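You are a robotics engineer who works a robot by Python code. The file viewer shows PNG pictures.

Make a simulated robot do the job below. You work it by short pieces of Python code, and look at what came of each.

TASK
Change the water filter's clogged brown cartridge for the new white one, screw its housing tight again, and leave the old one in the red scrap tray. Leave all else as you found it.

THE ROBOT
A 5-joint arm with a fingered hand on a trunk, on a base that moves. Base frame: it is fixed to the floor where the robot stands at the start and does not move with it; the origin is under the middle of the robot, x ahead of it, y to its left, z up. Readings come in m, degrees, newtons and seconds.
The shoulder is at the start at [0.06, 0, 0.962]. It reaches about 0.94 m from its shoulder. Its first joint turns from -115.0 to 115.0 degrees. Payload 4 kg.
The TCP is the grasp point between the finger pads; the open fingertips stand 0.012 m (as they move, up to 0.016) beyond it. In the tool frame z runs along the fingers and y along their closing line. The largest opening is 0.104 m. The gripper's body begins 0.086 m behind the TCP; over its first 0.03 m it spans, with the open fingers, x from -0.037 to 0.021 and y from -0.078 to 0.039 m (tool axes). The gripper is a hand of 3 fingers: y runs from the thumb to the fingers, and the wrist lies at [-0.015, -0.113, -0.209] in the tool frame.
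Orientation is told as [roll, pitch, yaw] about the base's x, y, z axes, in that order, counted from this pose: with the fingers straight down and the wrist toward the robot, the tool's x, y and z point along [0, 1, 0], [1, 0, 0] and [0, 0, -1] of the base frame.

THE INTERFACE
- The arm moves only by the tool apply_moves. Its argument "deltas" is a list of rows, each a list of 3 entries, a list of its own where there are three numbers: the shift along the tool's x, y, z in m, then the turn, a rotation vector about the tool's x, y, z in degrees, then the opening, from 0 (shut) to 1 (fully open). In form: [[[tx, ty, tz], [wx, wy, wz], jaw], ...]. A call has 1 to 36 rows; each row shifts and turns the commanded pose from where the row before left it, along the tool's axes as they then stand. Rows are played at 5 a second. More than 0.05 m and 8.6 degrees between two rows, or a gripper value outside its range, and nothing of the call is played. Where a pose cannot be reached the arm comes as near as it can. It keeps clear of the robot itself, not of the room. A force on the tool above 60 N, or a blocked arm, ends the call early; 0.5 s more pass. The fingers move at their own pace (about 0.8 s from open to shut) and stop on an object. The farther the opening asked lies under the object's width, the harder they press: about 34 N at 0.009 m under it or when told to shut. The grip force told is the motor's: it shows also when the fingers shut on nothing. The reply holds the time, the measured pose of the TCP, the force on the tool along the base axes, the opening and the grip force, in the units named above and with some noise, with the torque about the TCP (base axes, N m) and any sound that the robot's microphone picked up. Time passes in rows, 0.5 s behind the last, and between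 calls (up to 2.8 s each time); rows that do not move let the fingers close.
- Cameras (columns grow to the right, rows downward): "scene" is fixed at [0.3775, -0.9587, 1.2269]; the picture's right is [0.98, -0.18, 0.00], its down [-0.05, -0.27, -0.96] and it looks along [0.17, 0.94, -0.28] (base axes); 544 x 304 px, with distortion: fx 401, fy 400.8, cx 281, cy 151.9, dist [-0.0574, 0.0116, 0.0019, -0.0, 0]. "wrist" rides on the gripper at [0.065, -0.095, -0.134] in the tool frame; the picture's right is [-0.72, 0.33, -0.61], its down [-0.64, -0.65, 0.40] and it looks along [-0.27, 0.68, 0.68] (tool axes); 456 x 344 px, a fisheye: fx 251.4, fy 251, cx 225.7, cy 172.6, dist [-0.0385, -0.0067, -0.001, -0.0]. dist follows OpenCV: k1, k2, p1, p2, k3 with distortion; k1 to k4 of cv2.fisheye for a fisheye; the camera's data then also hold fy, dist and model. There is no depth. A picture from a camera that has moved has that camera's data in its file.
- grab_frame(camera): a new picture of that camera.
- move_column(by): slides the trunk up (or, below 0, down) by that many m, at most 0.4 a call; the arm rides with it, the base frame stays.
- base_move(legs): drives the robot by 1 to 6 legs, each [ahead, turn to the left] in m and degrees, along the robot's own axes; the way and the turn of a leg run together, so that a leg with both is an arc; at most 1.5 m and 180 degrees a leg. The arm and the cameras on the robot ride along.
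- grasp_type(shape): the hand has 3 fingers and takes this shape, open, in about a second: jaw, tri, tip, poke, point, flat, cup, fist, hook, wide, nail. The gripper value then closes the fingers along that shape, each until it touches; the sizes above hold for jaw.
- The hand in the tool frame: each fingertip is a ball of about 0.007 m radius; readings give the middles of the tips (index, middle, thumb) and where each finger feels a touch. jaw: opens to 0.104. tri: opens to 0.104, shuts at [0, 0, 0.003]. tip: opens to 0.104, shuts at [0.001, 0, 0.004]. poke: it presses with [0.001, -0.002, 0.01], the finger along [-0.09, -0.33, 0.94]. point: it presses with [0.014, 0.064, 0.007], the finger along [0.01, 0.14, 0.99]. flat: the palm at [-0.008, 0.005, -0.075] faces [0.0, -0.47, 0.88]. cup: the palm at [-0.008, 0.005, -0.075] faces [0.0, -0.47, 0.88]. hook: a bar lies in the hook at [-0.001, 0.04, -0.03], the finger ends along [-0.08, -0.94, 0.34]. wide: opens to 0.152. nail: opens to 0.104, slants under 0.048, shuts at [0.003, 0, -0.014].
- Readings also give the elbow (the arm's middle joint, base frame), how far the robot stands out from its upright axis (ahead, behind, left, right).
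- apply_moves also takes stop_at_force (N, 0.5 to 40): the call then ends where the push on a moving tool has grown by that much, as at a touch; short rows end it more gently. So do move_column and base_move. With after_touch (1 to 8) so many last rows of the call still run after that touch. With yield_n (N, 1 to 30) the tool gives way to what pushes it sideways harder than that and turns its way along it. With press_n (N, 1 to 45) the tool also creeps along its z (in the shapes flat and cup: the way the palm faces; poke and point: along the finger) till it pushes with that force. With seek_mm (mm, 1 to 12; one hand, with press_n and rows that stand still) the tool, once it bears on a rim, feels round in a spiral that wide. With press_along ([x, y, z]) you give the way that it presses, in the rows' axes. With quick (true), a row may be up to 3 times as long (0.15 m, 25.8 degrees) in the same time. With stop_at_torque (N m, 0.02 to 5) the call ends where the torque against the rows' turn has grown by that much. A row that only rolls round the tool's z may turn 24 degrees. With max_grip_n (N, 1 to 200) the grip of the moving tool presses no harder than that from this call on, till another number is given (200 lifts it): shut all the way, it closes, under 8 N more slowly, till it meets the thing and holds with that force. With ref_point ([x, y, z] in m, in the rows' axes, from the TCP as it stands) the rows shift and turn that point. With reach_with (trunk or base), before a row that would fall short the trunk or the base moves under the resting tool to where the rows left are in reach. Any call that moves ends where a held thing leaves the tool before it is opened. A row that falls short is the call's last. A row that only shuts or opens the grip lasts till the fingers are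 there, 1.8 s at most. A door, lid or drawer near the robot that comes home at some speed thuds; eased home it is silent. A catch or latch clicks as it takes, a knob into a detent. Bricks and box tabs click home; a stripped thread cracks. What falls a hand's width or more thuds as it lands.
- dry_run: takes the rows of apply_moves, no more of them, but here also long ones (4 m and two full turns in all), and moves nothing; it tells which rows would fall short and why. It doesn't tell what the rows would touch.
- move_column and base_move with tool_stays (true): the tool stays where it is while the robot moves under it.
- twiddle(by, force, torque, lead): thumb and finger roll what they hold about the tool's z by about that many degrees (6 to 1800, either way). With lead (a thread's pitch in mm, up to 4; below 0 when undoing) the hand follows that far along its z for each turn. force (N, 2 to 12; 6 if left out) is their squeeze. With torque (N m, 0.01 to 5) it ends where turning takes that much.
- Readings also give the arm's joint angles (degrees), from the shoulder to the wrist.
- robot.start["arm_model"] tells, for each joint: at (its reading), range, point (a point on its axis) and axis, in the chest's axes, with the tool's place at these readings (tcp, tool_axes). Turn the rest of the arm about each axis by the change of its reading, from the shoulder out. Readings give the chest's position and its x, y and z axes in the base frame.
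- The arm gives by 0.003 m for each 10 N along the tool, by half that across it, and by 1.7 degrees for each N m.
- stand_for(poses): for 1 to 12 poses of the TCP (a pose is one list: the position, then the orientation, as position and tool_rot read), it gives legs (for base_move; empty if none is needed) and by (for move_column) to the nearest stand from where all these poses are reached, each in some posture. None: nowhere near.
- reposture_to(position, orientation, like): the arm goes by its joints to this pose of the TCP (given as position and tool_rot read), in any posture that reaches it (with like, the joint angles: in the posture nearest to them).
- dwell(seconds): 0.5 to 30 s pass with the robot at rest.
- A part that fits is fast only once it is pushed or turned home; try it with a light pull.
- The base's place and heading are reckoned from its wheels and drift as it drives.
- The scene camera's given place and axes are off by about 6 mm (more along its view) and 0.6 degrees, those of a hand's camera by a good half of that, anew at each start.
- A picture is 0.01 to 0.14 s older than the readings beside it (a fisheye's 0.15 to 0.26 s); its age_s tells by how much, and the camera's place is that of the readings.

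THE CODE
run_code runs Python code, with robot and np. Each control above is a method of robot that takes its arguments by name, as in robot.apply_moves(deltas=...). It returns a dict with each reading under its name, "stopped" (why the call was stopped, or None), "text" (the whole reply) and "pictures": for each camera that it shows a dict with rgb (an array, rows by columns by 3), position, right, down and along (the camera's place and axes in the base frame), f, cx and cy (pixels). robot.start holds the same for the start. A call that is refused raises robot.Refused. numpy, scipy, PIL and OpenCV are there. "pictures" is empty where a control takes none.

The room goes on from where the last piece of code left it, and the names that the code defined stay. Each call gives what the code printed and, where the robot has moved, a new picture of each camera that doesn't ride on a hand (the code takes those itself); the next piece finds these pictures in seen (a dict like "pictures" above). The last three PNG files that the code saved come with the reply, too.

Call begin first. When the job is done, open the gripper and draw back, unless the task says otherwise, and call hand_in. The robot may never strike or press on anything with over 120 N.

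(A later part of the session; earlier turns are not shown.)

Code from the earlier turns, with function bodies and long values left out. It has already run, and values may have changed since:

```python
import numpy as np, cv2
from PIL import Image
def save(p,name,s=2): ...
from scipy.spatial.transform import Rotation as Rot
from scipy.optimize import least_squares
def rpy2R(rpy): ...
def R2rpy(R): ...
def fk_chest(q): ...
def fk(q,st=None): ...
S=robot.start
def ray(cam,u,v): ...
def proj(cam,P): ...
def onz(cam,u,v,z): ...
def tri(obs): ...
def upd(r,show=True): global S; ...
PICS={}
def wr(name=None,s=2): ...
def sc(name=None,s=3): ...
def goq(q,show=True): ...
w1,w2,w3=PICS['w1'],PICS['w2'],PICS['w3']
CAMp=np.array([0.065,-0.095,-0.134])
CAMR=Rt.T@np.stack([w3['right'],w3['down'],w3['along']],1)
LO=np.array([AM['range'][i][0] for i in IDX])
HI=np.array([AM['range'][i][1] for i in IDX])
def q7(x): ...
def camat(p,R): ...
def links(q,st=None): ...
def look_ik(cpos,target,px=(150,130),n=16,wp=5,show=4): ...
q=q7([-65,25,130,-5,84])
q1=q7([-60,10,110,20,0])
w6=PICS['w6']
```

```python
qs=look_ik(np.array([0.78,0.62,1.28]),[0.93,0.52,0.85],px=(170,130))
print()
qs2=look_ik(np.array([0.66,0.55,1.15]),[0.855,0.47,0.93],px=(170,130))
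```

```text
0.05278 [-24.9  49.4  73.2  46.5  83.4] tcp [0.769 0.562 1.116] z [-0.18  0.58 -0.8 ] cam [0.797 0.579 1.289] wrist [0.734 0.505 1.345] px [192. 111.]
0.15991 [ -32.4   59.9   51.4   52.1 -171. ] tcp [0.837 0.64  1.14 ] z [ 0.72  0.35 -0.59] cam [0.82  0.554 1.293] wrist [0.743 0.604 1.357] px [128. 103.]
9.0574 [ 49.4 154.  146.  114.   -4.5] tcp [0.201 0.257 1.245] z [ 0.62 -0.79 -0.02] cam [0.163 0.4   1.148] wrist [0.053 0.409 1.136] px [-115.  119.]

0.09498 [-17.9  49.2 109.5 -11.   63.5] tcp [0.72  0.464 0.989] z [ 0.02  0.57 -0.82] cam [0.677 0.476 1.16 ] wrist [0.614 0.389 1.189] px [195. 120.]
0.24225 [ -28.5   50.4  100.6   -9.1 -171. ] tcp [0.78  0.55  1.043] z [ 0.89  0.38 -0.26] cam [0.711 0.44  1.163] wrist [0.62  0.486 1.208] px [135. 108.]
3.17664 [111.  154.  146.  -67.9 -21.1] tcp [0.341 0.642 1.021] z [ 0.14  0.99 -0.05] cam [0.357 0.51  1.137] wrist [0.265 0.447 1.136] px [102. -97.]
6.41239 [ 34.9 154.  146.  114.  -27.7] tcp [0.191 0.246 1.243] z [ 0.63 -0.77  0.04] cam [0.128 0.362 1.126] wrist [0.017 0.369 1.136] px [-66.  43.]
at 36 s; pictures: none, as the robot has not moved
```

```python
HAND=[((0.0,0.059,0.003),0.017),((0,-0.06,0.002),0.01),((0,0.062,-0.03),0.02),((0,-0.06,-0.03),0.014),((0,0.045,-0.06),0.022),((0,-0.055,-0.06),0.016),
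      ((-0.008,0.01,-0.09),0.035),((-0.008,-0.045,-0.10),0.035),((-0.012,-0.06,-0.14),0.045),((-0.015,-0.113,-0.209),0.06),((0.065,-0.095,-0.134),0.025),((0.04,-0.09,-0.15),0.02)]
SIGN=np.array([[0.6017,-0.0737,1.078],[0.7111,0.3302,1.078],[0.5647,0.3691,0.806],[0.456,-0.035,0.806]])
uu,vv=np.meshgrid(np.linspace(0,1,43),np.linspace(0,1,32))
SIGNP=(SIGN[0]+uu[...,None]*(SIGN[1]-SIGN[0])+vv[...,None]*(SIGN[3]-SIGN[0])).reshape(-1,3)
CYL={'grey':(0.846,0.351,0.032,1.03),'yellow':(0.838,0.233,0.032,1.03),'faucet':(0.84,0.15,0.06,1.05),'brown':(0.855,0.47,0.032,1.03),'cup':(0.78,0.733,0.035,0.87),'white':(0.59,0.785,0.045,0.91),
     'new':(0.539,-0.422,0.024,0.94),'trap':(0.615,-0.505,0.04,0.92),'tube':(0.88,-0.22,0.025,0.94)}
def spheres(q,st=None):
    p,R=fk(q,st); L=links(q,st)
    out=[(p+R@np.array(c),r,'h%d'%i) for i,(c,r) in enumerate(HAND)]
    for a in np.linspace(0,1,6): out.append((L[4]*(1-a)+L[5]*a,0.06,'fore'))
    out.append((L[3],0.08,'elbow'))
    return out
def clear(q,skip=(),st=None):
    best={}
    def put(k,d,n):
        if k not in skip and d<best.get(k,(9,))[0]: best[k]=(round(float(d),3),n)
    for c,r,n in spheres(q,st):
        put('sign',np.linalg.norm(SIGNP-c,axis=1).min()-r,n)
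        put('counter',c[2]-0.806-r,n)
        put('wall',(0.982+0.07*c[1])-c[0]-r,n)
        for k,(x,y,rr,zt) in CYL.items():
            put(k,np.hypot(max(0,np.hypot(c[0]-x,c[1]-y)-rr),max(0,c[2]-zt))-r,n)
        dx=max(0,abs(c[0]-(0.86+0.07*(c[1]-0.47)))-0.075); dy=max(0,abs(c[1]-0.34)-0.25); dz=max(0,c[2]-0.872)
        put('box',np.linalg.norm([dx,dy,dz])-r,n)
    return sorted(best.items(),key=lambda kv:kv[1][0])[:3]
def pathclear(qa,qb,skip=()):
    return min((clear(np.array(qa)*(1-a)+np.array(qb)*a,skip) for a in np.linspace(0,1,15)),key=lambda c:c[0][1][0])
qs=look_ik(np.array([0.78,0.64,1.32]),[0.93,0.52,0.85],px=(170,130),show=1)
print(clear(qs[0]),pathclear(S['joint angles'],qs[0]))
qm=qs[0].copy(); qm[1]-=18
print(pathclear(S['joint angles'],qm),pathclear(qm,qs[0]))
goq(qm); goq(qs[0]); robot.dwell(seconds=0.5); wr('w7',3)
```

```text
0.0636 [-26.5  48.1  67.8  55.5  85.6] tcp [0.764 0.58  1.159] z [-0.21  0.57 -0.8 ] cam [0.799 0.598 1.331] wrist [0.738 0.526 1.39 ] px [195. 107.]
[('brown', (0.095, 'h0')), ('grey', (0.167, 'h2')), ('wall', (0.198, 'h2'))] [('brown', (0.095, 'h0')), ('grey', (0.167, 'h2')), ('wall', (0.198, 'h2'))]
[('wall', (0.168, 'h2')), ('sign', (0.305, 'h0')), ('brown', (0.31, 'h0'))] [('brown', (0.095, 'h0')), ('grey', (0.167, 'h2')), ('wall', (0.198, 'h2'))]
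t 37.8 pos [0.777, 0.5865, 1.37] rot [31.2, 30.6, -41.0] F [-0.2, 0.8, 0.4] T [0.0, 0.01, 0.04] w 0.1038 ff 0.1 q [-26.4, 30.5, 0.0, 67.1, 0.0, 55.9, 85.5] stopped None
t 39.1 pos [0.7622, 0.5803, 1.1583] rot [10.2, 35.9, -52.5] F [-0.3, -0.2, 0.0] T [0.02, 0.02, -0.02] w 0.1038 ff 0.0 q [-26.5, 48.6, 0.0, 66.8, 0.0, 56.3, 85.5] stopped None
at 40 s; pictures: scene, w7.png
```

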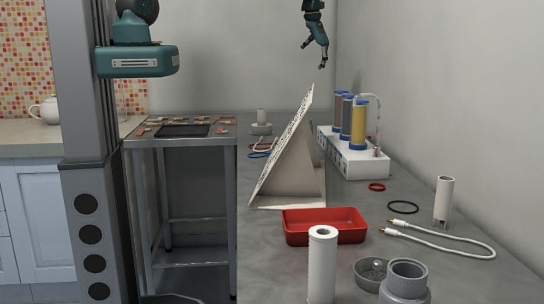

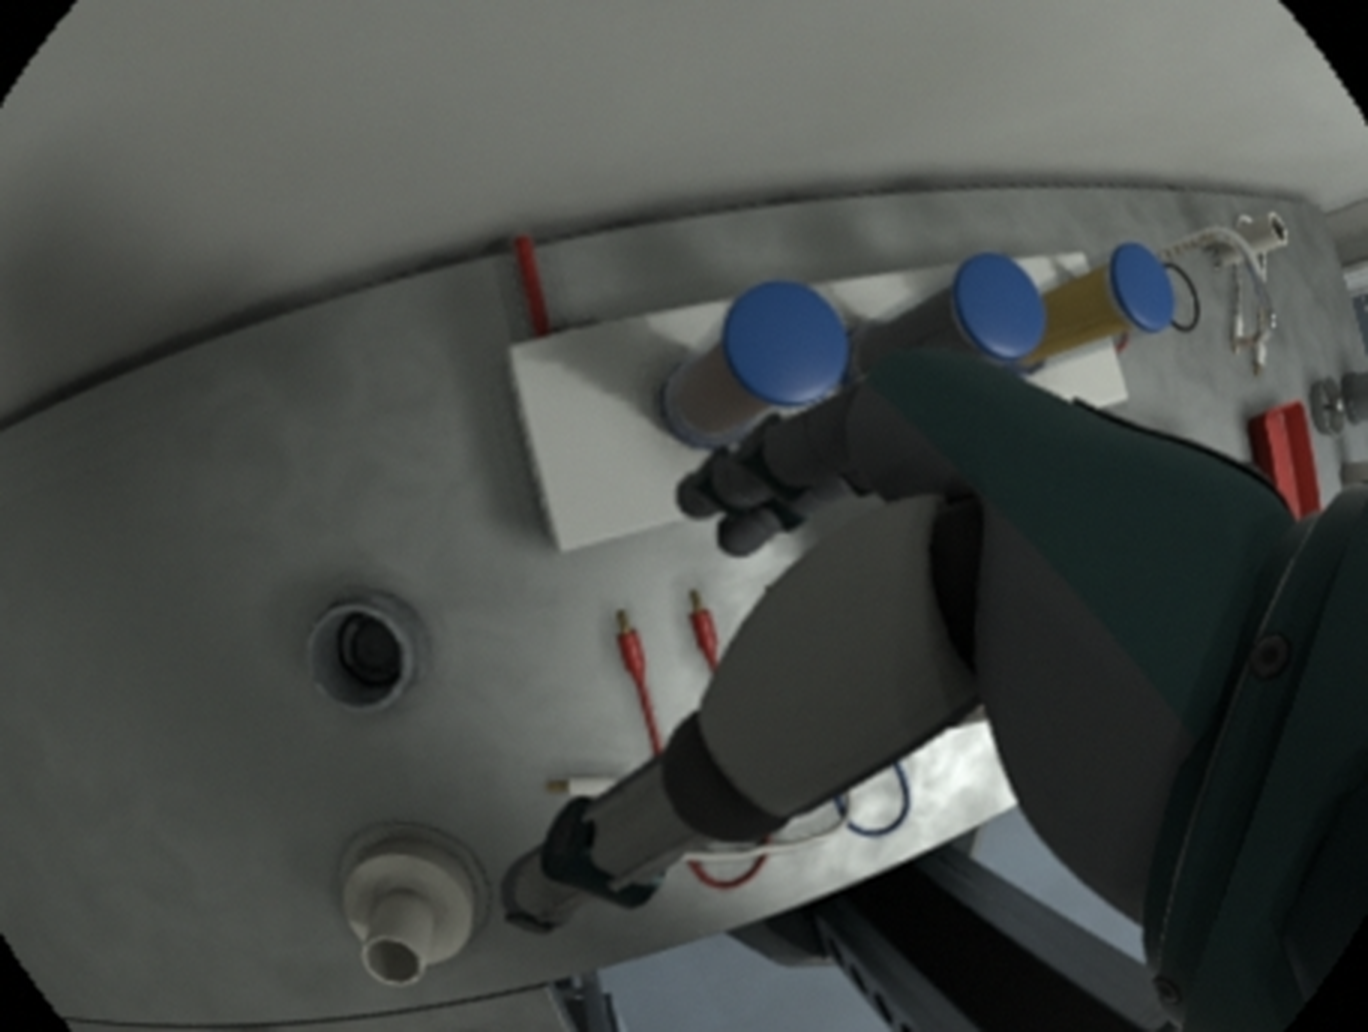

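```python
def qnow(): return np.array(S['joint angles'],float)
for cp,tg in [([0.62,0.56,1.10],[0.855,0.47,0.93]),([0.70,0.62,1.15],[0.855,0.47,0.95])]:
    qs=look_ik(np.array(cp),tg,px=(170,150),show=3,wp=8)
    for q in qs[:2]: print(clear(q),pathclear(qnow(),q))
```

```text
0.28952 [-18.4  54.9 109.8 -31.6  34.2] tcp [0.736 0.469 0.969] z [ 0.12  0.4  -0.91] cam [0.632 0.488 1.111] wrist [0.597 0.388 1.145] px [230. 157.]
0.73932 [ -32.3   53.7  107.1  -25.5 -171. ] tcp [0.737 0.575 1.015] z [ 0.88  0.45 -0.15] cam [0.665 0.454 1.122] wrist [0.567 0.491 1.16 ] px [90. 99.]
4.55107 [111.  154.  146.  -69.   -6.4] tcp [0.348 0.636 1.016] z [ 0.29  0.96 -0.04] cam [0.364 0.495 1.121] wrist [0.265 0.447 1.136] px [ 28. -60.]
[('brown', (0.012, 'h0')), ('sign', (0.048, 'h8')), ('grey', (0.059, 'h2'))] [('brown', (-0.02, 'h2')), ('grey', (0.077, 'h4')), ('sign', (0.099, 'h8'))]
[('box', (0.089, 'h0')), ('sign', (0.114, 'h10')), ('brown', (0.114, 'h1'))] [('brown', (0.05, 'h1')), ('box', (0.097, 'h0')), ('grey', (0.124, 'h1'))]
0.48715 [-20.5  52.6  89.5  14.5  41.2] tcp [0.755 0.502 1.009] z [-0.23  0.34 -0.91] cam [0.718 0.537 1.178] wrist [0.695 0.442 1.232] px [256. 150.]
0.82505 [ -33.7   55.9   77.8   30.5 -171. ] tcp [0.765 0.614 1.036] z [ 0.71  0.36 -0.61] cam [0.752 0.528 1.19 ] wrist [0.674 0.577 1.254] px [75. 89.]
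6.48958 [111.  154.  146.  -64.2 -11.8] tcp [0.348 0.646 1.035] z [0.23 0.97 0.04] cam [0.362 0.501 1.134] wrist [0.265 0.447 1.136] px [ 58. -82.]
[('brown', (-0.016, 'h2')), ('grey', (0.074, 'h4')), ('box', (0.099, 'h0'))] [('brown', (-0.016, 'h2')), ('grey', (0.079, 'h4')), ('box', (0.106, 'h0'))]
[('box', (0.114, 'h0')), ('brown', (0.13, 'h0')), ('cup', (0.14, 'h0'))] [('brown', (0.076, 'h1')), ('box', (0.137, 'h0')), ('cup', (0.162, 'h0'))]
at 40 s; pictures: none, as the robot has not moved
```

```python
MASK=np.zeros((344,456),np.uint8)
cv2.fillPoly(MASK,[(np.array([[670,490],[700,440],[770,405],[860,375],[890,340],[980,345],[1080,395],[1260,460],[1368,470],[1368,1032],[1150,1032],[1130,920],[1020,820],[975,720],[790,835],[670,905],[540,945],[495,900],[540,810],[660,745],[700,670],[760,570],[715,555]])/3).astype(np.int32)],1)
yy,xx=np.mgrid[:344,:456]; MASK[np.hypot(xx-225.7,yy-172.6)>255]=1; MASK[:2]=1;MASK[-2:]=1;MASK[:,:2]=1;MASK[:,-2:]=1
FREE=cv2.distanceTransform((1-MASK).astype(np.uint8),cv2.DIST_L2,5)
def freepx(cam,P):
    o=[]
    for u,v in proj(cam,P):
        o.append(FREE[int(v),int(u)] if 0<=u<456 and 0<=v<344 else -max(abs(u-228)-228,abs(v-172)-172))
    return min(o)
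def find_view(cpos,pts,minclear=0.05,n=60,skip=(),seed=0,show=3):
    rng=np.random.default_rng(seed); res=[]
    c0=dict(w3); c0.update(position=np.zeros(3),right=np.array([1.,0,0]),down=np.array([0,1.,0]),along=np.array([0,0,1.]))
    target=np.mean(pts,0)
    for k in range(n):
        px=(rng.uniform(50,300),rng.uniform(50,280))
        if FREE[int(px[1]),int(px[0])]<30: continue
        dc=ray(c0,*px)[1]; cp0=np.array(cpos)+rng.normal(0,0.015,3)
        def f(x):
            p,R=fk(q7(x)); cp=p+R@CAMp; d=target-cp; d/=np.linalg.norm(d)
            return np.r_[(cp-cp0)*8,(R@CAMR@dc-d)]
        x0=np.array([np.degrees(-np.arctan2(cpos[1]-S['chest position'][1],cpos[0]-S['chest position'][0]-.06)),45,80,30,rng.uniform(-160,160)])
        s=least_squares(f,np.clip(x0,LO+5,HI-5),bounds=(LO+3,HI-3),max_nfev=30)
        q=q7(s.x); p,R=fk(q); cam=camat(p,R); fr=freepx(cam,pts); cl=clear(q,skip)
        if fr>12 and cl[0][1][0]>minclear: res.append((np.linalg.norm(cam['position']-cpos)-0.0005*min(fr,40),q,fr,cl,cam))
    res.sort(key=lambda r:r[0])
    for r in res[:show]: print(round(r[0],3),r[1].round(1),r[2],r[3][:2],r[4]['position'].round(3),proj(r[4],target)[0].round())
    return [r[1] for r in res]
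BP=np.array([[0.855,0.47,1.03],[0.855,0.47,0.87]])
qa=find_view(np.array([0.66,0.55,1.05]),np.r_[BP,[[0.79,0.55,0.83]]])
qb=find_view(np.array([0.80,0.68,1.10]),BP)
```

```text
0.014 [-32.4  84.8   0.   26.9   0.   85.5  84. ] 14.0 [('brown', (0.087, 'h6')), ('box', (0.088, 'h0'))] [0.788 0.681 1.118] [324.  22.]
0.022 [-32.4  92.5   0.   12.3   0.   84.   95.6] 14.0 [('box', (0.057, 'h0')), ('brown', (0.08, 'h6'))] [0.818 0.68  1.123] [322.  34.]
at 40 s; pictures: none, as the robot has not moved
```

```python
def safe_goq(q,minc=0.03,skip=(),show=True):
    c=pathclear(qnow(),q,skip)
    if c[0][1][0]<minc: raise Exception('too near %s'%c)
    return goq(q,show)
def settle(): upd(robot.dwell(seconds=0.6),False)
qv=q7([-32.4,84.8,26.9,85.5,84.]); 
qv=q7([-32.4,68,52,75,84.]); p,R=fk(qv); print(clear(qv),proj(camat(p,R),BP))
safe_goq(qv); settle(); wr('w8',3)
qu=q7([-33,40,77,30,84]); safe_goq(qu); qu[6]=-40; safe_goq(qu); qu[6]=-168; safe_goq(qu)
safe_goq(q7([-33.7,55.9,77.8,30.5,-168])); settle(); wr('w9',3)
safe_goq(q7([-32.3,53.7,107.1,-25.5,-168])); settle(); wr('w10',3)
```

```text
[('brown', (0.099, 'h4')), ('box', (0.134, 'h0')), ('counter', (0.169, 'h0'))] [[335.8998   0.8466]
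 [247.6928  30.0531]]
t 40.9 pos [0.6795, 0.6085, 1.0291] rot [-18.9, 37.1, -62.5] F [0.2, -0.5, -0.3] T [-0.02, 0.0, -0.02] w 0.1038 ff 0.2 q [-32.5, 68.4, 0.0, 51.1, 0.0, 75.5, 83.9] stopped None
t 43.1 pos [0.77, 0.6752, 1.229] rot [37.3, 27.4, -30.2] F [0.5, 0.7, 0.4] T [-0.01, 0.0, -0.03] w 0.1038 ff 0.0 q [-33.0, 40.4, 0.0, 76.1, 0.0, 30.7, 84.0] stopped None
t 45.8 pos [0.7629, 0.613, 1.2022] rot [-20.8, 10.1, 64.8] F [0.5, -0.3, -1.1] T [-0.02, 0.03, 0.01] w 0.1038 ff 0.0 q [-33.0, 40.4, 0.0, 76.2, 0.0, 30.5, -40.2] stopped None
t 48.4 pos [0.8167, 0.636, 1.2397] rot [-17.8, 68.6, -173.1] F [0.3, -0.2, 0.9] T [-0.02, 0.04, 0.0] w 0.1038 ff 0.0 q [-33.0, 40.2, 0.0, 76.4, 0.0, 30.4, -168.2] stopped None
t 49.6 pos [0.7644, 0.6109, 1.034] rot [-5.3, 52.4, -161.5] F [-0.8, 0.1, 0.2] T [0.01, -0.05, 0.01] w 0.1038 ff 0.0 q [-33.7, 56.0, 0.0, 77.6, 0.0, 30.6, -168.1] stopped None
t 51.9 pos [0.7382, 0.5749, 1.0161] rot [-44.0, 77.9, 160.8] F [0.6, 0.0, -0.1] T [0.03, 0.01, 0.03] w 0.1038 ff 0.1 q [-32.3, 53.8, 0.0, 106.8, 0.0, -25.4, -168.1] stopped None
at 53 s; pictures: scene, w8.png, w9.png, w10.png
```

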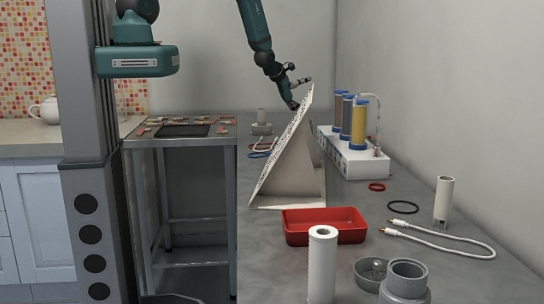

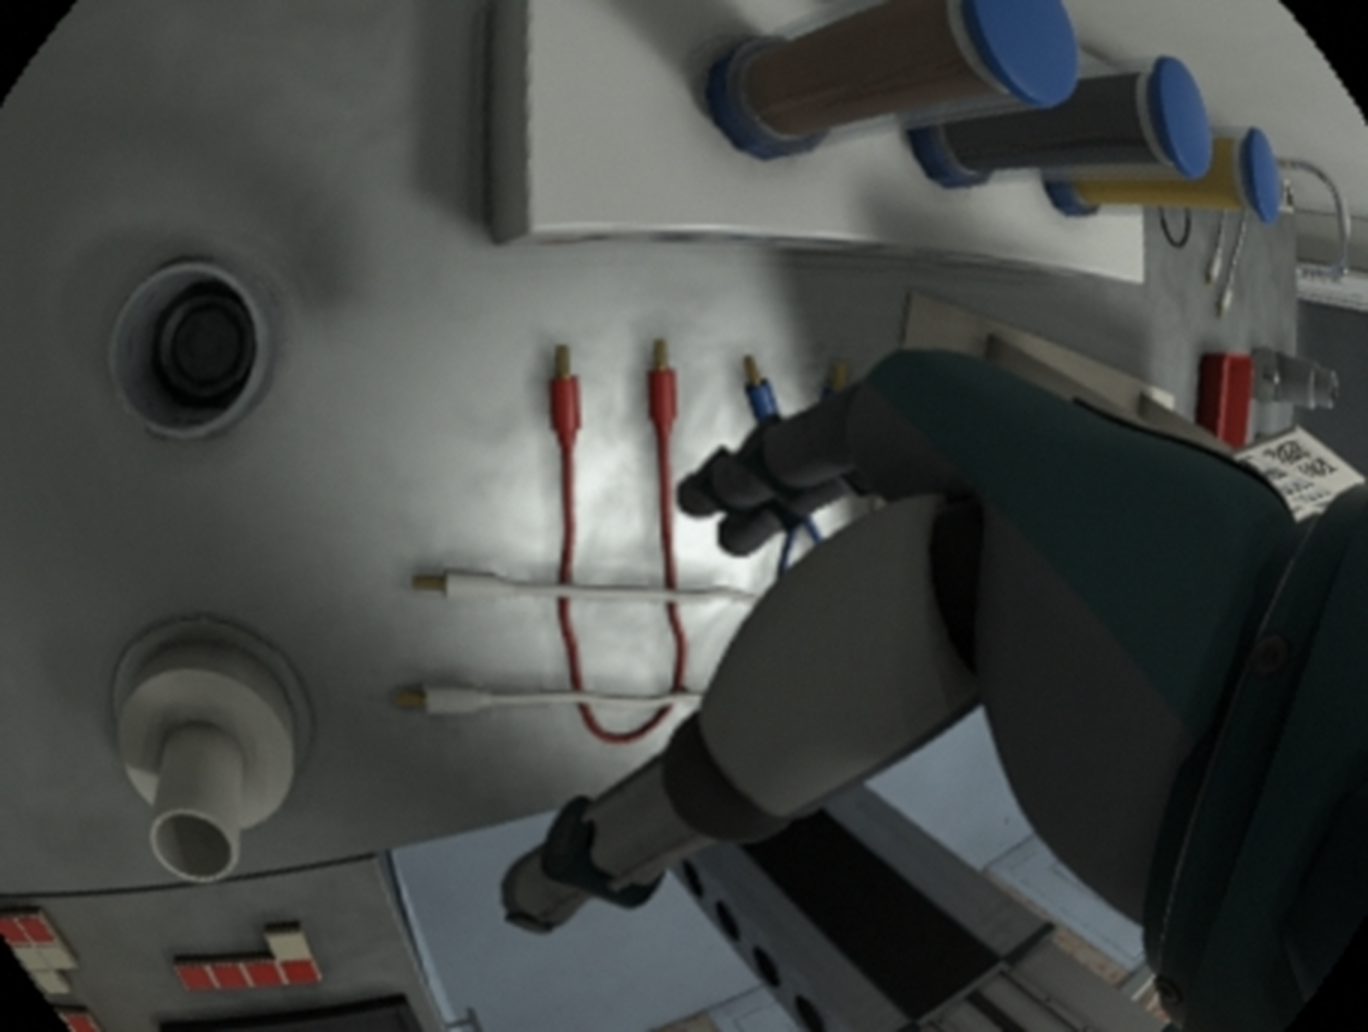

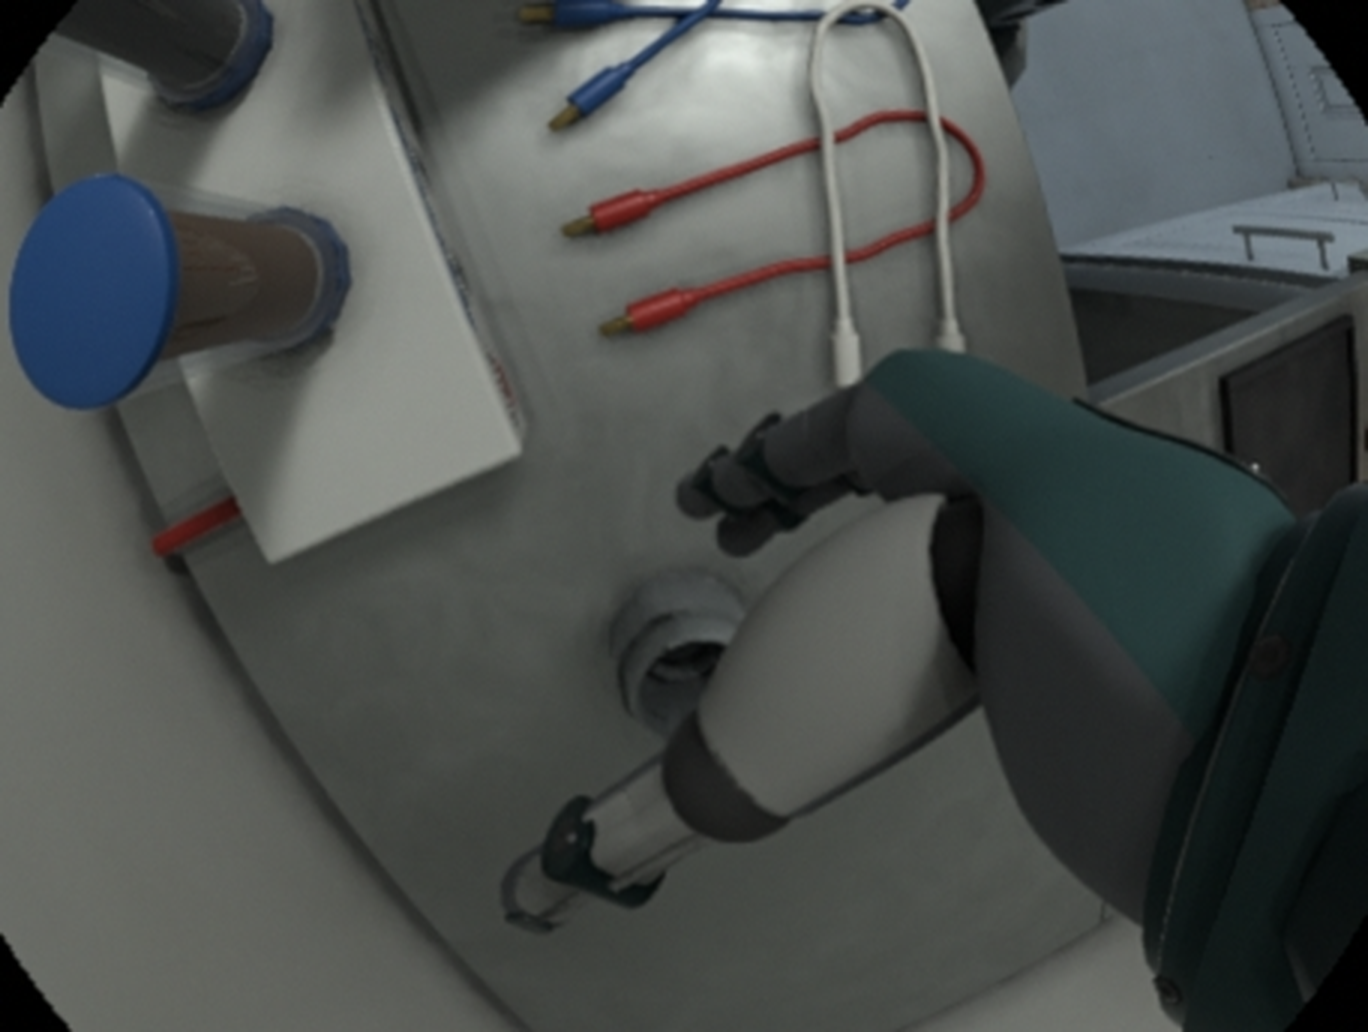

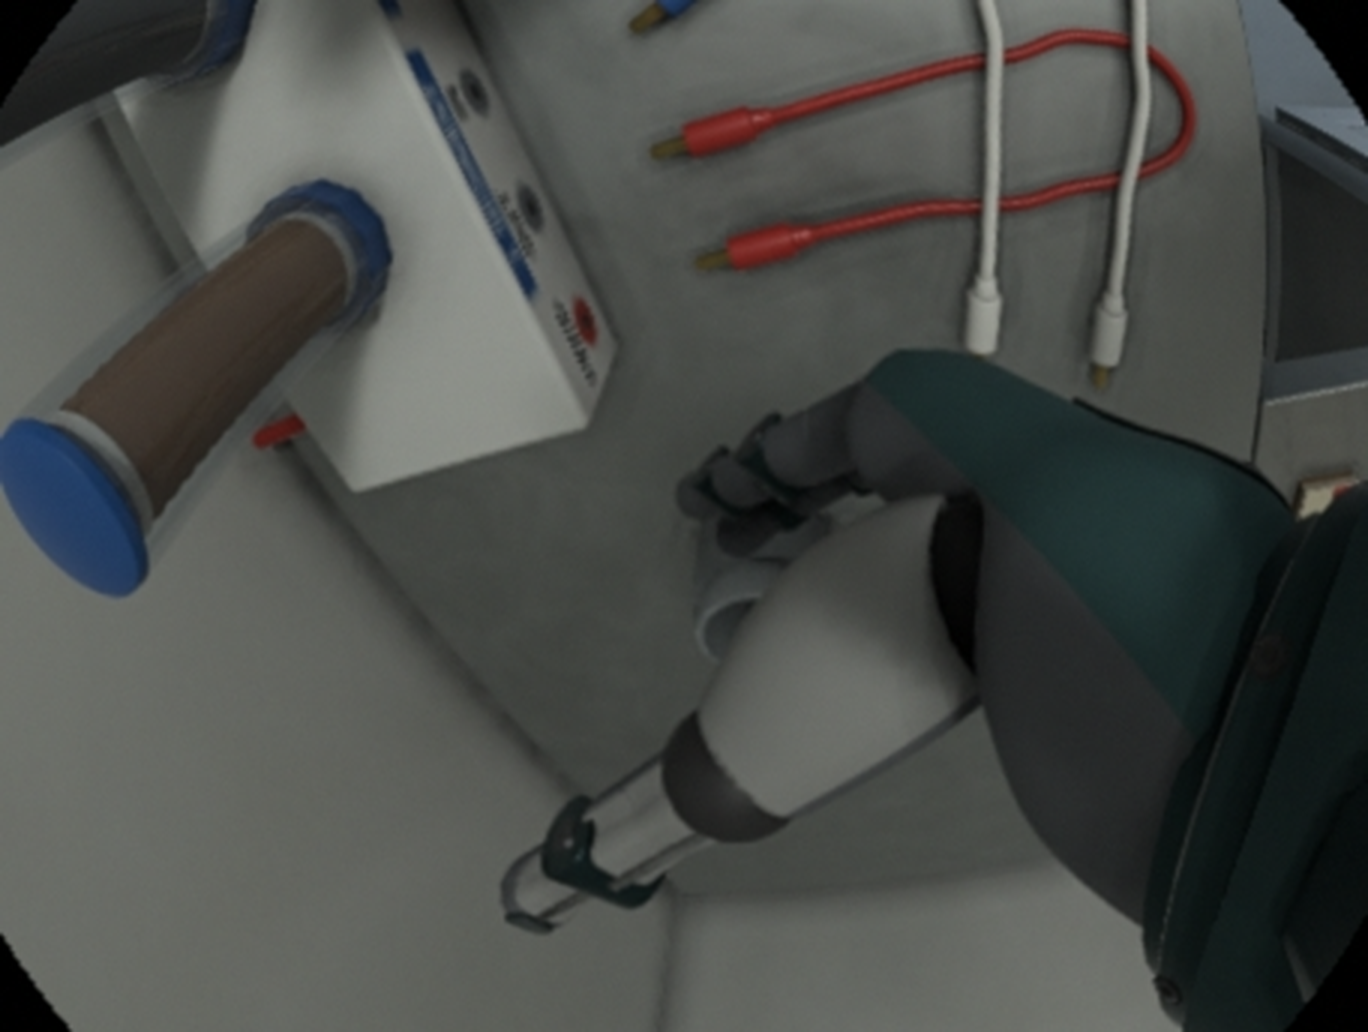

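```python
for k in ('w7','w8','w9','w10'): globals()[k]=PICS[k]
def U(u,v,s=3): return ((u+.5)/s-.5,(v+.5)/s-.5)
OBS={'FL':{'w7':(560,550),'w8':(532,232),'w9':(520,454),'w10':(587,425)},
'BL':{'w7':(511,347),'w9':(274,562),'w10':(355,490)},
'rA':{'w7':(621,611),'w8':(562,345),'w9':(601,331),'w10':(698,264)},
'rB':{'w7':(695,592),'w8':(660,340),'w9':(563,232),'w10':(653,153)},
'bA':{'w8':(750,356),'w9':(551,126),'w10':(632,27)},
'w1':{'w7':(547,786),'w8':(413,582)},'w2':{'w8':(396,698),'w10':(1100,388)},
'pipe':{'w7':(521,238),'w9':(155,548),'w10':(256,440)},
'wtop':{'w7':(394,960),'w8':(195,843)},}
for k,o in OBS.items(): print(k,tri([(PICS[n],*U(*uv)) for n,uv in o.items()]))
c0=camat(np.zeros(3),np.eye(3)); print(proj(c0,S['fingertips'])*3+1)
CAL=np.zeros(6)
def cc(cam,cal=None):
    cal=CAL if cal is None else cal
    if cam['model']!='fisheye': return cam
    C=np.stack([cam['right'],cam['down'],cam['along']],1); c=dict(cam)
    c['position']=cam['position']+C@cal[:3]; C2=C@Rot.from_rotvec(cal[3:]).as_matrix()
    c.update(right=C2[:,0],down=C2[:,1],along=C2[:,2]); return c
keys=list(OBS)
def fb(x):
    r=[x[:3]/0.004*0.5,x[3:6]/np.radians(0.4)*0.5]
    for i,k in enumerate(keys):
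        for n,uv in OBS[k].items(): r.append(proj(cc(PICS[n],x[:6]),x[6+3*i:9+3*i])[0]-U(*uv))
    return np.concatenate(r)
x0=np.r_[np.zeros(6),np.concatenate([tri([(PICS[n],*U(*uv)) for n,uv in OBS[k].items()])[0] for k in keys])]
s=least_squares(fb,x0); print(s.x[:3],np.degrees(s.x[3:6]),np.std(s.fun),np.std(fb(x0))); print(dict(zip(keys,s.x[6:].reshape(-1,3))))
CAL=s.x[:6]; print(proj(cc(c0),S['fingertips'])*3+1)
def crop(cam,box,name,s=8):
    im=Image.fromarray(cam['rgb']).crop(box); im.resize((im.width*s,im.height*s),Image.BICUBIC).save(name)
crop(w10,(0,30,150,210),'c1.png',6); crop(w9,(0,40,140,150),'c2.png',8)
```

```text
FL (array([0.7911, 0.5826, 0.8835]), [0.0014, 0.0023, 0.0011, 0.0027])
BL (array([0.9175, 0.5737, 0.8846]), [0.0011, 0.0013, 0.0023])
rA (array([0.7382, 0.5558, 0.8254]), [0.0015, 0.0016, 0.0009, 0.0024])
rB (array([0.7342, 0.5038, 0.8262]), [0.0022, 0.002, 0.0016, 0.0028])
bA (array([0.7197, 0.4516, 0.8258]), [0.0017, 0.0008, 0.002])
w1 (array([0.6366, 0.6471, 0.8241]), [0.0003, 0.0003])
w2 (array([0.5789, 0.6702, 0.8255]), [0.0012, 0.0012])
pipe (array([1.0045, 0.5414, 0.8427]), [0.0031, 0.0008, 0.0031])
wtop (array([0.5856, 0.7748, 0.9204]), [0.0004, 0.0004])
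[[707.8966 497.7329]
 [748.57   537.5282]
 [552.4675 885.817 ]]
[ 0.0015  0.0006 -0.002 ] [ 0.2327 -0.0209  0.25  ] 0.4143962407547385 0.8080498894324648
{'FL': array([0.7911, 0.5815, 0.8829]), 'BL': array([0.919 , 0.5729, 0.8818]), 'rA': array([0.7378, 0.5546, 0.824 ]), 'rB': array([0.7337, 0.5021, 0.8246]), 'bA': array([0.7182, 0.4498, 0.8253]), 'w1': array([0.6378, 0.6463, 0.8244]), 'w2': array([0.5778, 0.6702, 0.825 ]), 'pipe': array([1.0081, 0.5396, 0.8381]), 'wtop': array([0.5879, 0.7736, 0.9228])}
[[702.3813 498.8074]
 [743.0765 538.1348]
 [548.0036 882.0889]]
at 53 s; pictures: c1.png, c2.png
```

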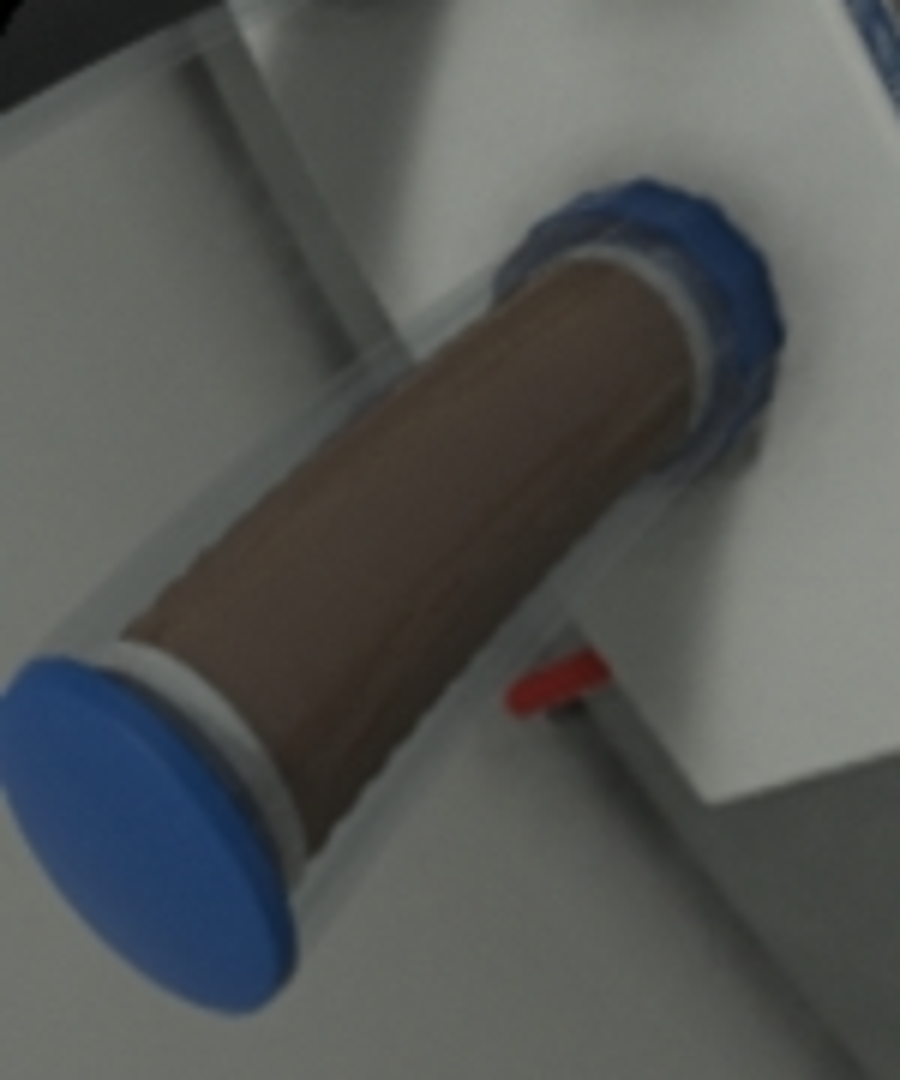

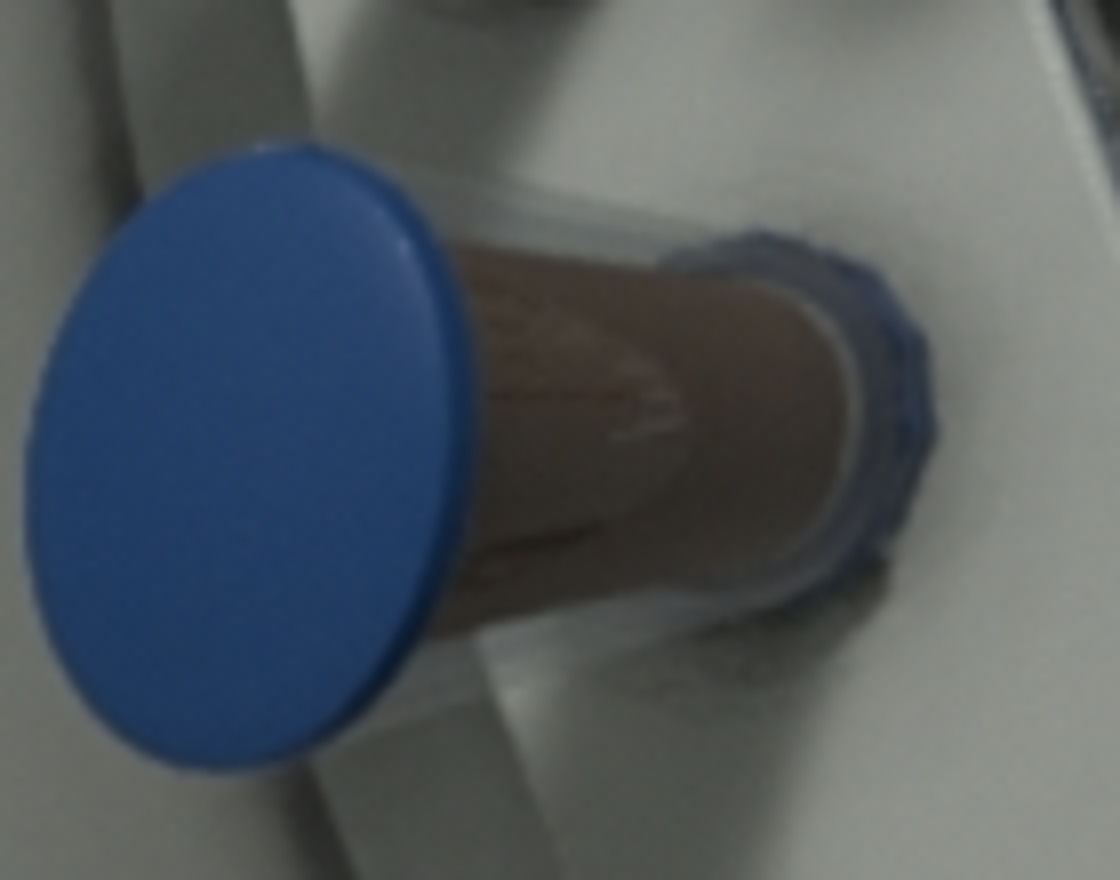

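```python
from skimage import measure if False else None
```

```text
Traceback (most recent call last):
  File "code19", line 2
    from skimage import measure if False else None
                                ^^
SyntaxError: invalid syntax
at 53 s; pictures: none, as the robot has not moved
```

```python
def blue_edge(cam,seed,thr=None):
    im=cam['rgb'].astype(np.float32); b=(im[...,2]-im[...,0])
    B=cv2.resize(b,None,fx=4,fy=4,interpolation=cv2.INTER_CUBIC)
    su,sv=int(seed[0]*4+2),int(seed[1]*4+2)
    t=thr or 0.45*np.median(B[sv-6:sv+6,su-6:su+6])
    n,lab=cv2.connectedComponents((B>t).astype(np.uint8))
    m=(lab==lab[sv,su]).astype(np.uint8)
    c=max(cv2.findContours(m,cv2.RETR_EXTERNAL,cv2.CHAIN_APPROX_NONE)[0],key=len)[:,0].astype(float)
    c=(c+.5)/4-.5
    ok=(c[:,0]>1.5)&(c[:,1]>1.5)&(c[:,0]<453)&(c[:,1]<341)
    return c[ok][::6]
TH=np.linspace(0,2*np.pi,72,endpoint=False)
def circ(x,y,z,r): return np.stack([x+r*np.cos(TH),y+r*np.sin(TH),np.full_like(TH,z)],1)
def sdist(poly,pts):
    h=cv2.convexHull(poly.astype(np.float32),returnPoints=False)[:,0]; P=poly[h]; Q=np.roll(P,-1,0); E=Q-P
    N=np.stack([E[:,1],-E[:,0]],1); N/=np.linalg.norm(N,axis=1,keepdims=True)+1e-12
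    if np.mean(((P-P.mean(0))*N).sum(1))<0: N=-N
    return ((pts[:,None]-P[None])*N[None]).sum(2).max(1)
ED={'w7':blue_edge(w7,(262,114)),'w8':blue_edge(w8,(342,15)),'w9':blue_edge(w9,(30,97)),'w10':blue_edge(w10,(22,170))}
def fd(x,ED,cal=None):
    return np.concatenate([sdist(proj(cc(PICS[n],cal),np.r_[circ(x[0],x[1],x[2],x[3]),circ(x[0],x[1],x[2]-x[4],x[3])]),e) for n,e in ED.items()])
s1=least_squares(fd,[0.855,0.46,1.035,0.028,0.004],args=(ED,),loss='soft_l1',f_scale=0.5); print(s1.x,np.std(s1.fun))
def fj(x): return np.r_[fb(x[5:]),0.3*fd(x[:5],ED,x[5:11])]
s2=least_squares(fj,np.r_[s1.x,s.x],loss='soft_l1',f_scale=0.7); print(s2.x[:5],s2.x[5:8],np.degrees(s2.x[8:11]),np.std(fd(s2.x[:5],ED,s2.x[5:11])),np.std(fb(s2.x[5:])))
print(dict(zip(keys,s2.x[11:].reshape(-1,3))))
CAL=s2.x[5:11]; print(proj(cc(c0),S['fingertips'])*3+1)
def overlay(cam,curves,name,s=3,box=None):
    im=cv2.resize(cam['rgb'],None,fx=s,fy=s,interpolation=cv2.INTER_CUBIC)
    for P,col in curves:
        uv=(proj(cc(cam),P)+.5)*s-.5
        for u,v in uv:
            if abs(u)<1e4 and abs(v)<1e4: cv2.circle(im,(int(round(u)),int(round(v))),1,col,-1)
    if box: im=im[box[1]*s:box[3]*s,box[0]*s:box[2]*s]
    Image.fromarray(im).save(name)
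hx,hy,hz,hr,hh=s2.x[:5]
cv=[(circ(hx,hy,hz,hr),(255,0,0)),(circ(hx,hy,0.882,0.030),(255,255,0)),(circ(hx,hy,0.897,0.030),(0,255,0)),(circ(hx,hy,0.90,0.021),(255,0,255)),(circ(hx,hy,1.02,0.021),(255,0,255))]
overlay(w10,cv,'c1.png',6,(0,30,150,210)); overlay(w8,cv,'c2.png',8,(220,0,370,70))
```

```text
[0.8471 0.4683 1.0385 0.028  0.003 ] 0.5990774446606375
[0.8479 0.4682 1.0378 0.028  0.0028] [ 0.0012  0.0003 -0.0017] [0.3097 0.048  0.0324] 0.5177333741938934 0.44085281710617413
{'FL': array([0.7914, 0.5814, 0.8817]), 'BL': array([0.9198, 0.5729, 0.881 ]), 'rA': array([0.7382, 0.5541, 0.8227]), 'rB': array([0.7342, 0.5015, 0.8233]), 'bA': array([0.7191, 0.4489, 0.8238]), 'w1': array([0.6364, 0.6457, 0.8198]), 'w2': array([0.5773, 0.6695, 0.8235]), 'pipe': array([1.0088, 0.5403, 0.8368]), 'wtop': array([0.5877, 0.7727, 0.9225])}
[[702.8903 500.8662]
 [743.4403 540.3637]
 [547.4476 884.4815]]
at 53 s; pictures: c1.png, c2.png
```

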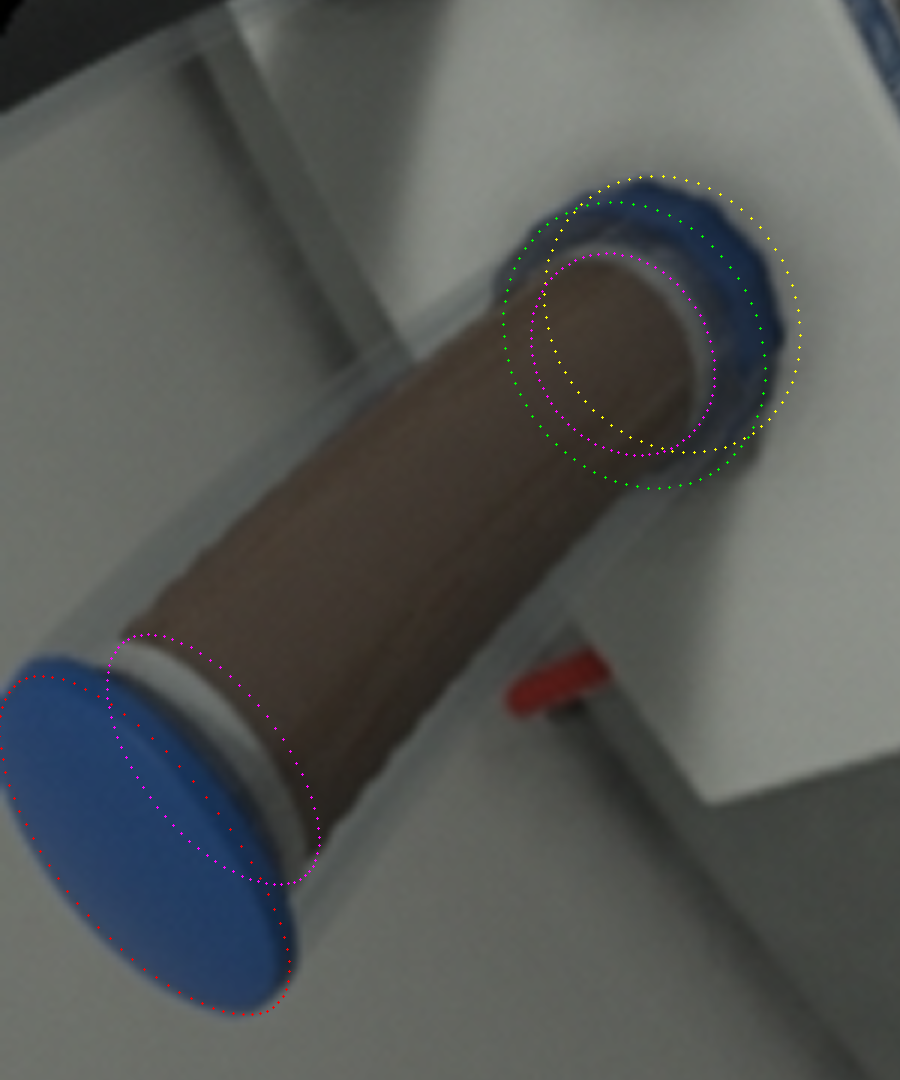

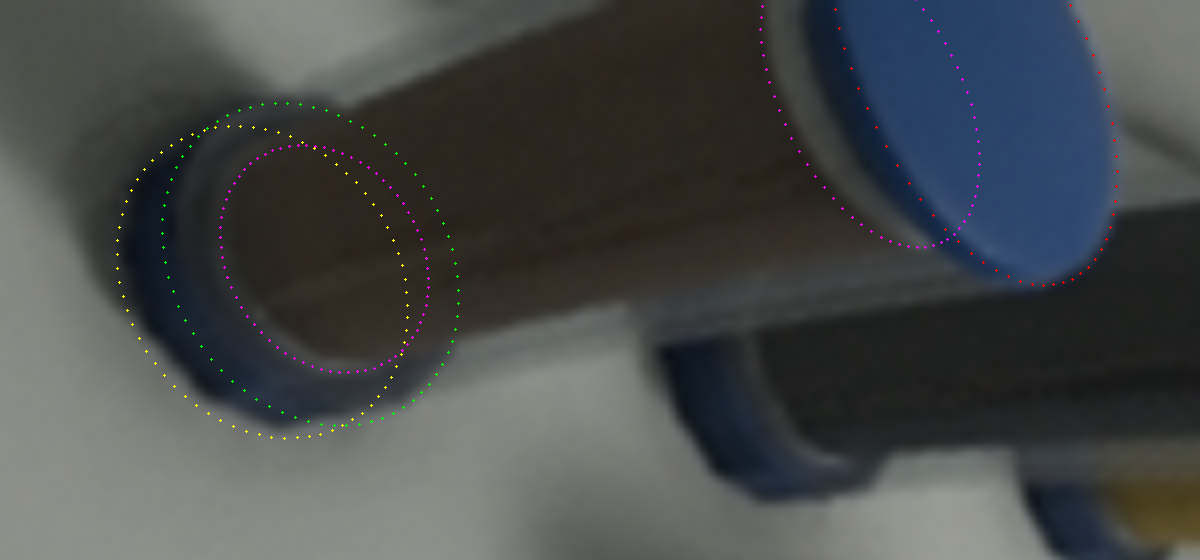

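```python
H=np.array([hx,hy]); HTOP=hz
CYL.update(brown=(hx,hy,0.031,1.04),grey=(hx-0.008,hy-0.118,0.031,1.04),yellow=(hx-0.016,hy-0.236,0.031,1.04),faucet=(0.83,0.15,0.06,1.07),cup=(0.775,0.725,0.035,0.885),white=(0.588,0.773,0.045,0.925))
SIGNP=SIGNP+np.array([-0.004,-0.003,0.015])
def shoulder(): return links(qnow())[1]
def azim(P):
    s=shoulder(); return np.degrees(np.arctan2(P[1]-s[1],P[0]-s[0]))
def ik(P,psi,x0=None,off=(0,0,0),tilt=0.):
    # point `off` (tool frame) at P; tool y at world yaw psi, raised by tilt deg
    yd=np.array([np.cos(np.radians(psi))*np.cos(np.radians(tilt)),np.sin(np.radians(psi))*np.cos(np.radians(tilt)),np.sin(np.radians(tilt))]); off=np.array(off,float)
    def f(x):
        p,R=fk(q7(x)); return np.r_[(p+R@off-P)*10,R[:,1]-yd]
    if x0 is None: x0=np.array([-azim(P),45,80,20,0.])
    s=least_squares(f,np.clip(x0,LO+.5,HI-.5),bounds=(LO,HI),xtol=1e-12,ftol=1e-12)
    if s.cost>1e-7: raise Exception('no ik %s %s %g'%(P,psi,s.cost))
    return s.x
AZ=azim(H); print(AZ,shoulder())
for dpsi in (-40,-30,-20,0,20,30,40):
    x=ik(np.r_[H,1.022],AZ+dpsi); p,R=fk(q7(x)); print(dpsi,x.round(1),R[:,2].round(2),clear(q7(x),('brown',)))
safe_goq(q7([-33,40,77,30,-168])); safe_goq(q7([-30,35,77,30,-80]))
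x=ik(np.r_[H,1.13],AZ); safe_goq(q7(x)); settle(); print(S['position'],S['tool_rot'],S['chest position'],fk(qnow())[0])
```

```text
18.414450157561692 [0.191  0.2495 1.3121]
-40 [-15.   56.6  91.8 -17.2  48.9] [ 0.21  0.53 -0.82] [('grey', (0.025, 'h6')), ('sign', (0.052, 'fore')), ('wall', (0.093, 'h2'))]
-30 [-15.3  56.3  86.5  -5.5  35. ] [ 0.08  0.38 -0.92] [('grey', (0.041, 'h6')), ('sign', (0.076, 'h9')), ('wall', (0.087, 'h2'))]
-20 [-15.8  56.9  82.5   1.4  22.4] [ 0.01  0.24 -0.97] [('grey', (0.055, 'h6')), ('wall', (0.085, 'h2')), ('sign', (0.093, 'fore'))]
0 [-16.9  57.7  78.6   6.7  -1.5] [ 0.   -0.01 -1.  ] [('grey', (0.067, 'h3')), ('wall', (0.09, 'h2')), ('sign', (0.111, 'h9'))]
20 [-18.1  57.1  80.7   2.4 -25.2] [ 0.17 -0.21 -0.96] [('grey', (0.048, 'h1')), ('wall', (0.106, 'h0')), ('sign', (0.112, 'fore'))]
30 [-18.8  56.4  84.3  -4.3 -37.7] [ 0.32 -0.28 -0.91] [('grey', (0.038, 'h1')), ('sign', (0.104, 'fore')), ('wall', (0.113, 'h0'))]
40 [-19.5  56.   89.8 -16.1 -51.2] [ 0.51 -0.31 -0.8 ] [('grey', (0.029, 'h1')), ('sign', (0.089, 'fore')), ('wall', (0.121, 'h0'))]
t 54.4 pos [0.8167, 0.6354, 1.2404] rot [-18.4, 68.4, -174.0] F [0.5, -0.3, -0.2] T [0.03, 0.02, -0.01] w 0.1038 ff 0.1 q [-33.0, 40.3, 0.0, 76.3, 0.0, 30.4, -167.7] stopped None
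t 56.3 pos [0.8086, 0.5748, 1.2741] rot [-41.1, 22.9, 89.1] F [-0.6, 0.1, 0.6] T [0.01, 0.0, -0.03] w 0.1038 ff 0.0 q [-30.0, 35.3, 0.0, 76.3, 0.0, 30.3, -80.0] stopped None
t 58.3 pos [0.8474, 0.4695, 1.1287] rot [-0.7, 0.0, 18.2] F [-1.1, -0.5, -0.5] T [0.02, -0.02, -0.01] w 0.1038 ff 0.0 q [-16.9, 46.4, 0.0, 79.7, 0.0, 16.8, -1.2] stopped None
[0.8477, 0.4691, 1.1288] [-0.9, -0.1, 18.5] [0.131, 0.2493, 1.312] [0.8491 0.4693 1.131 ]
at 59 s; pictures: scene
```

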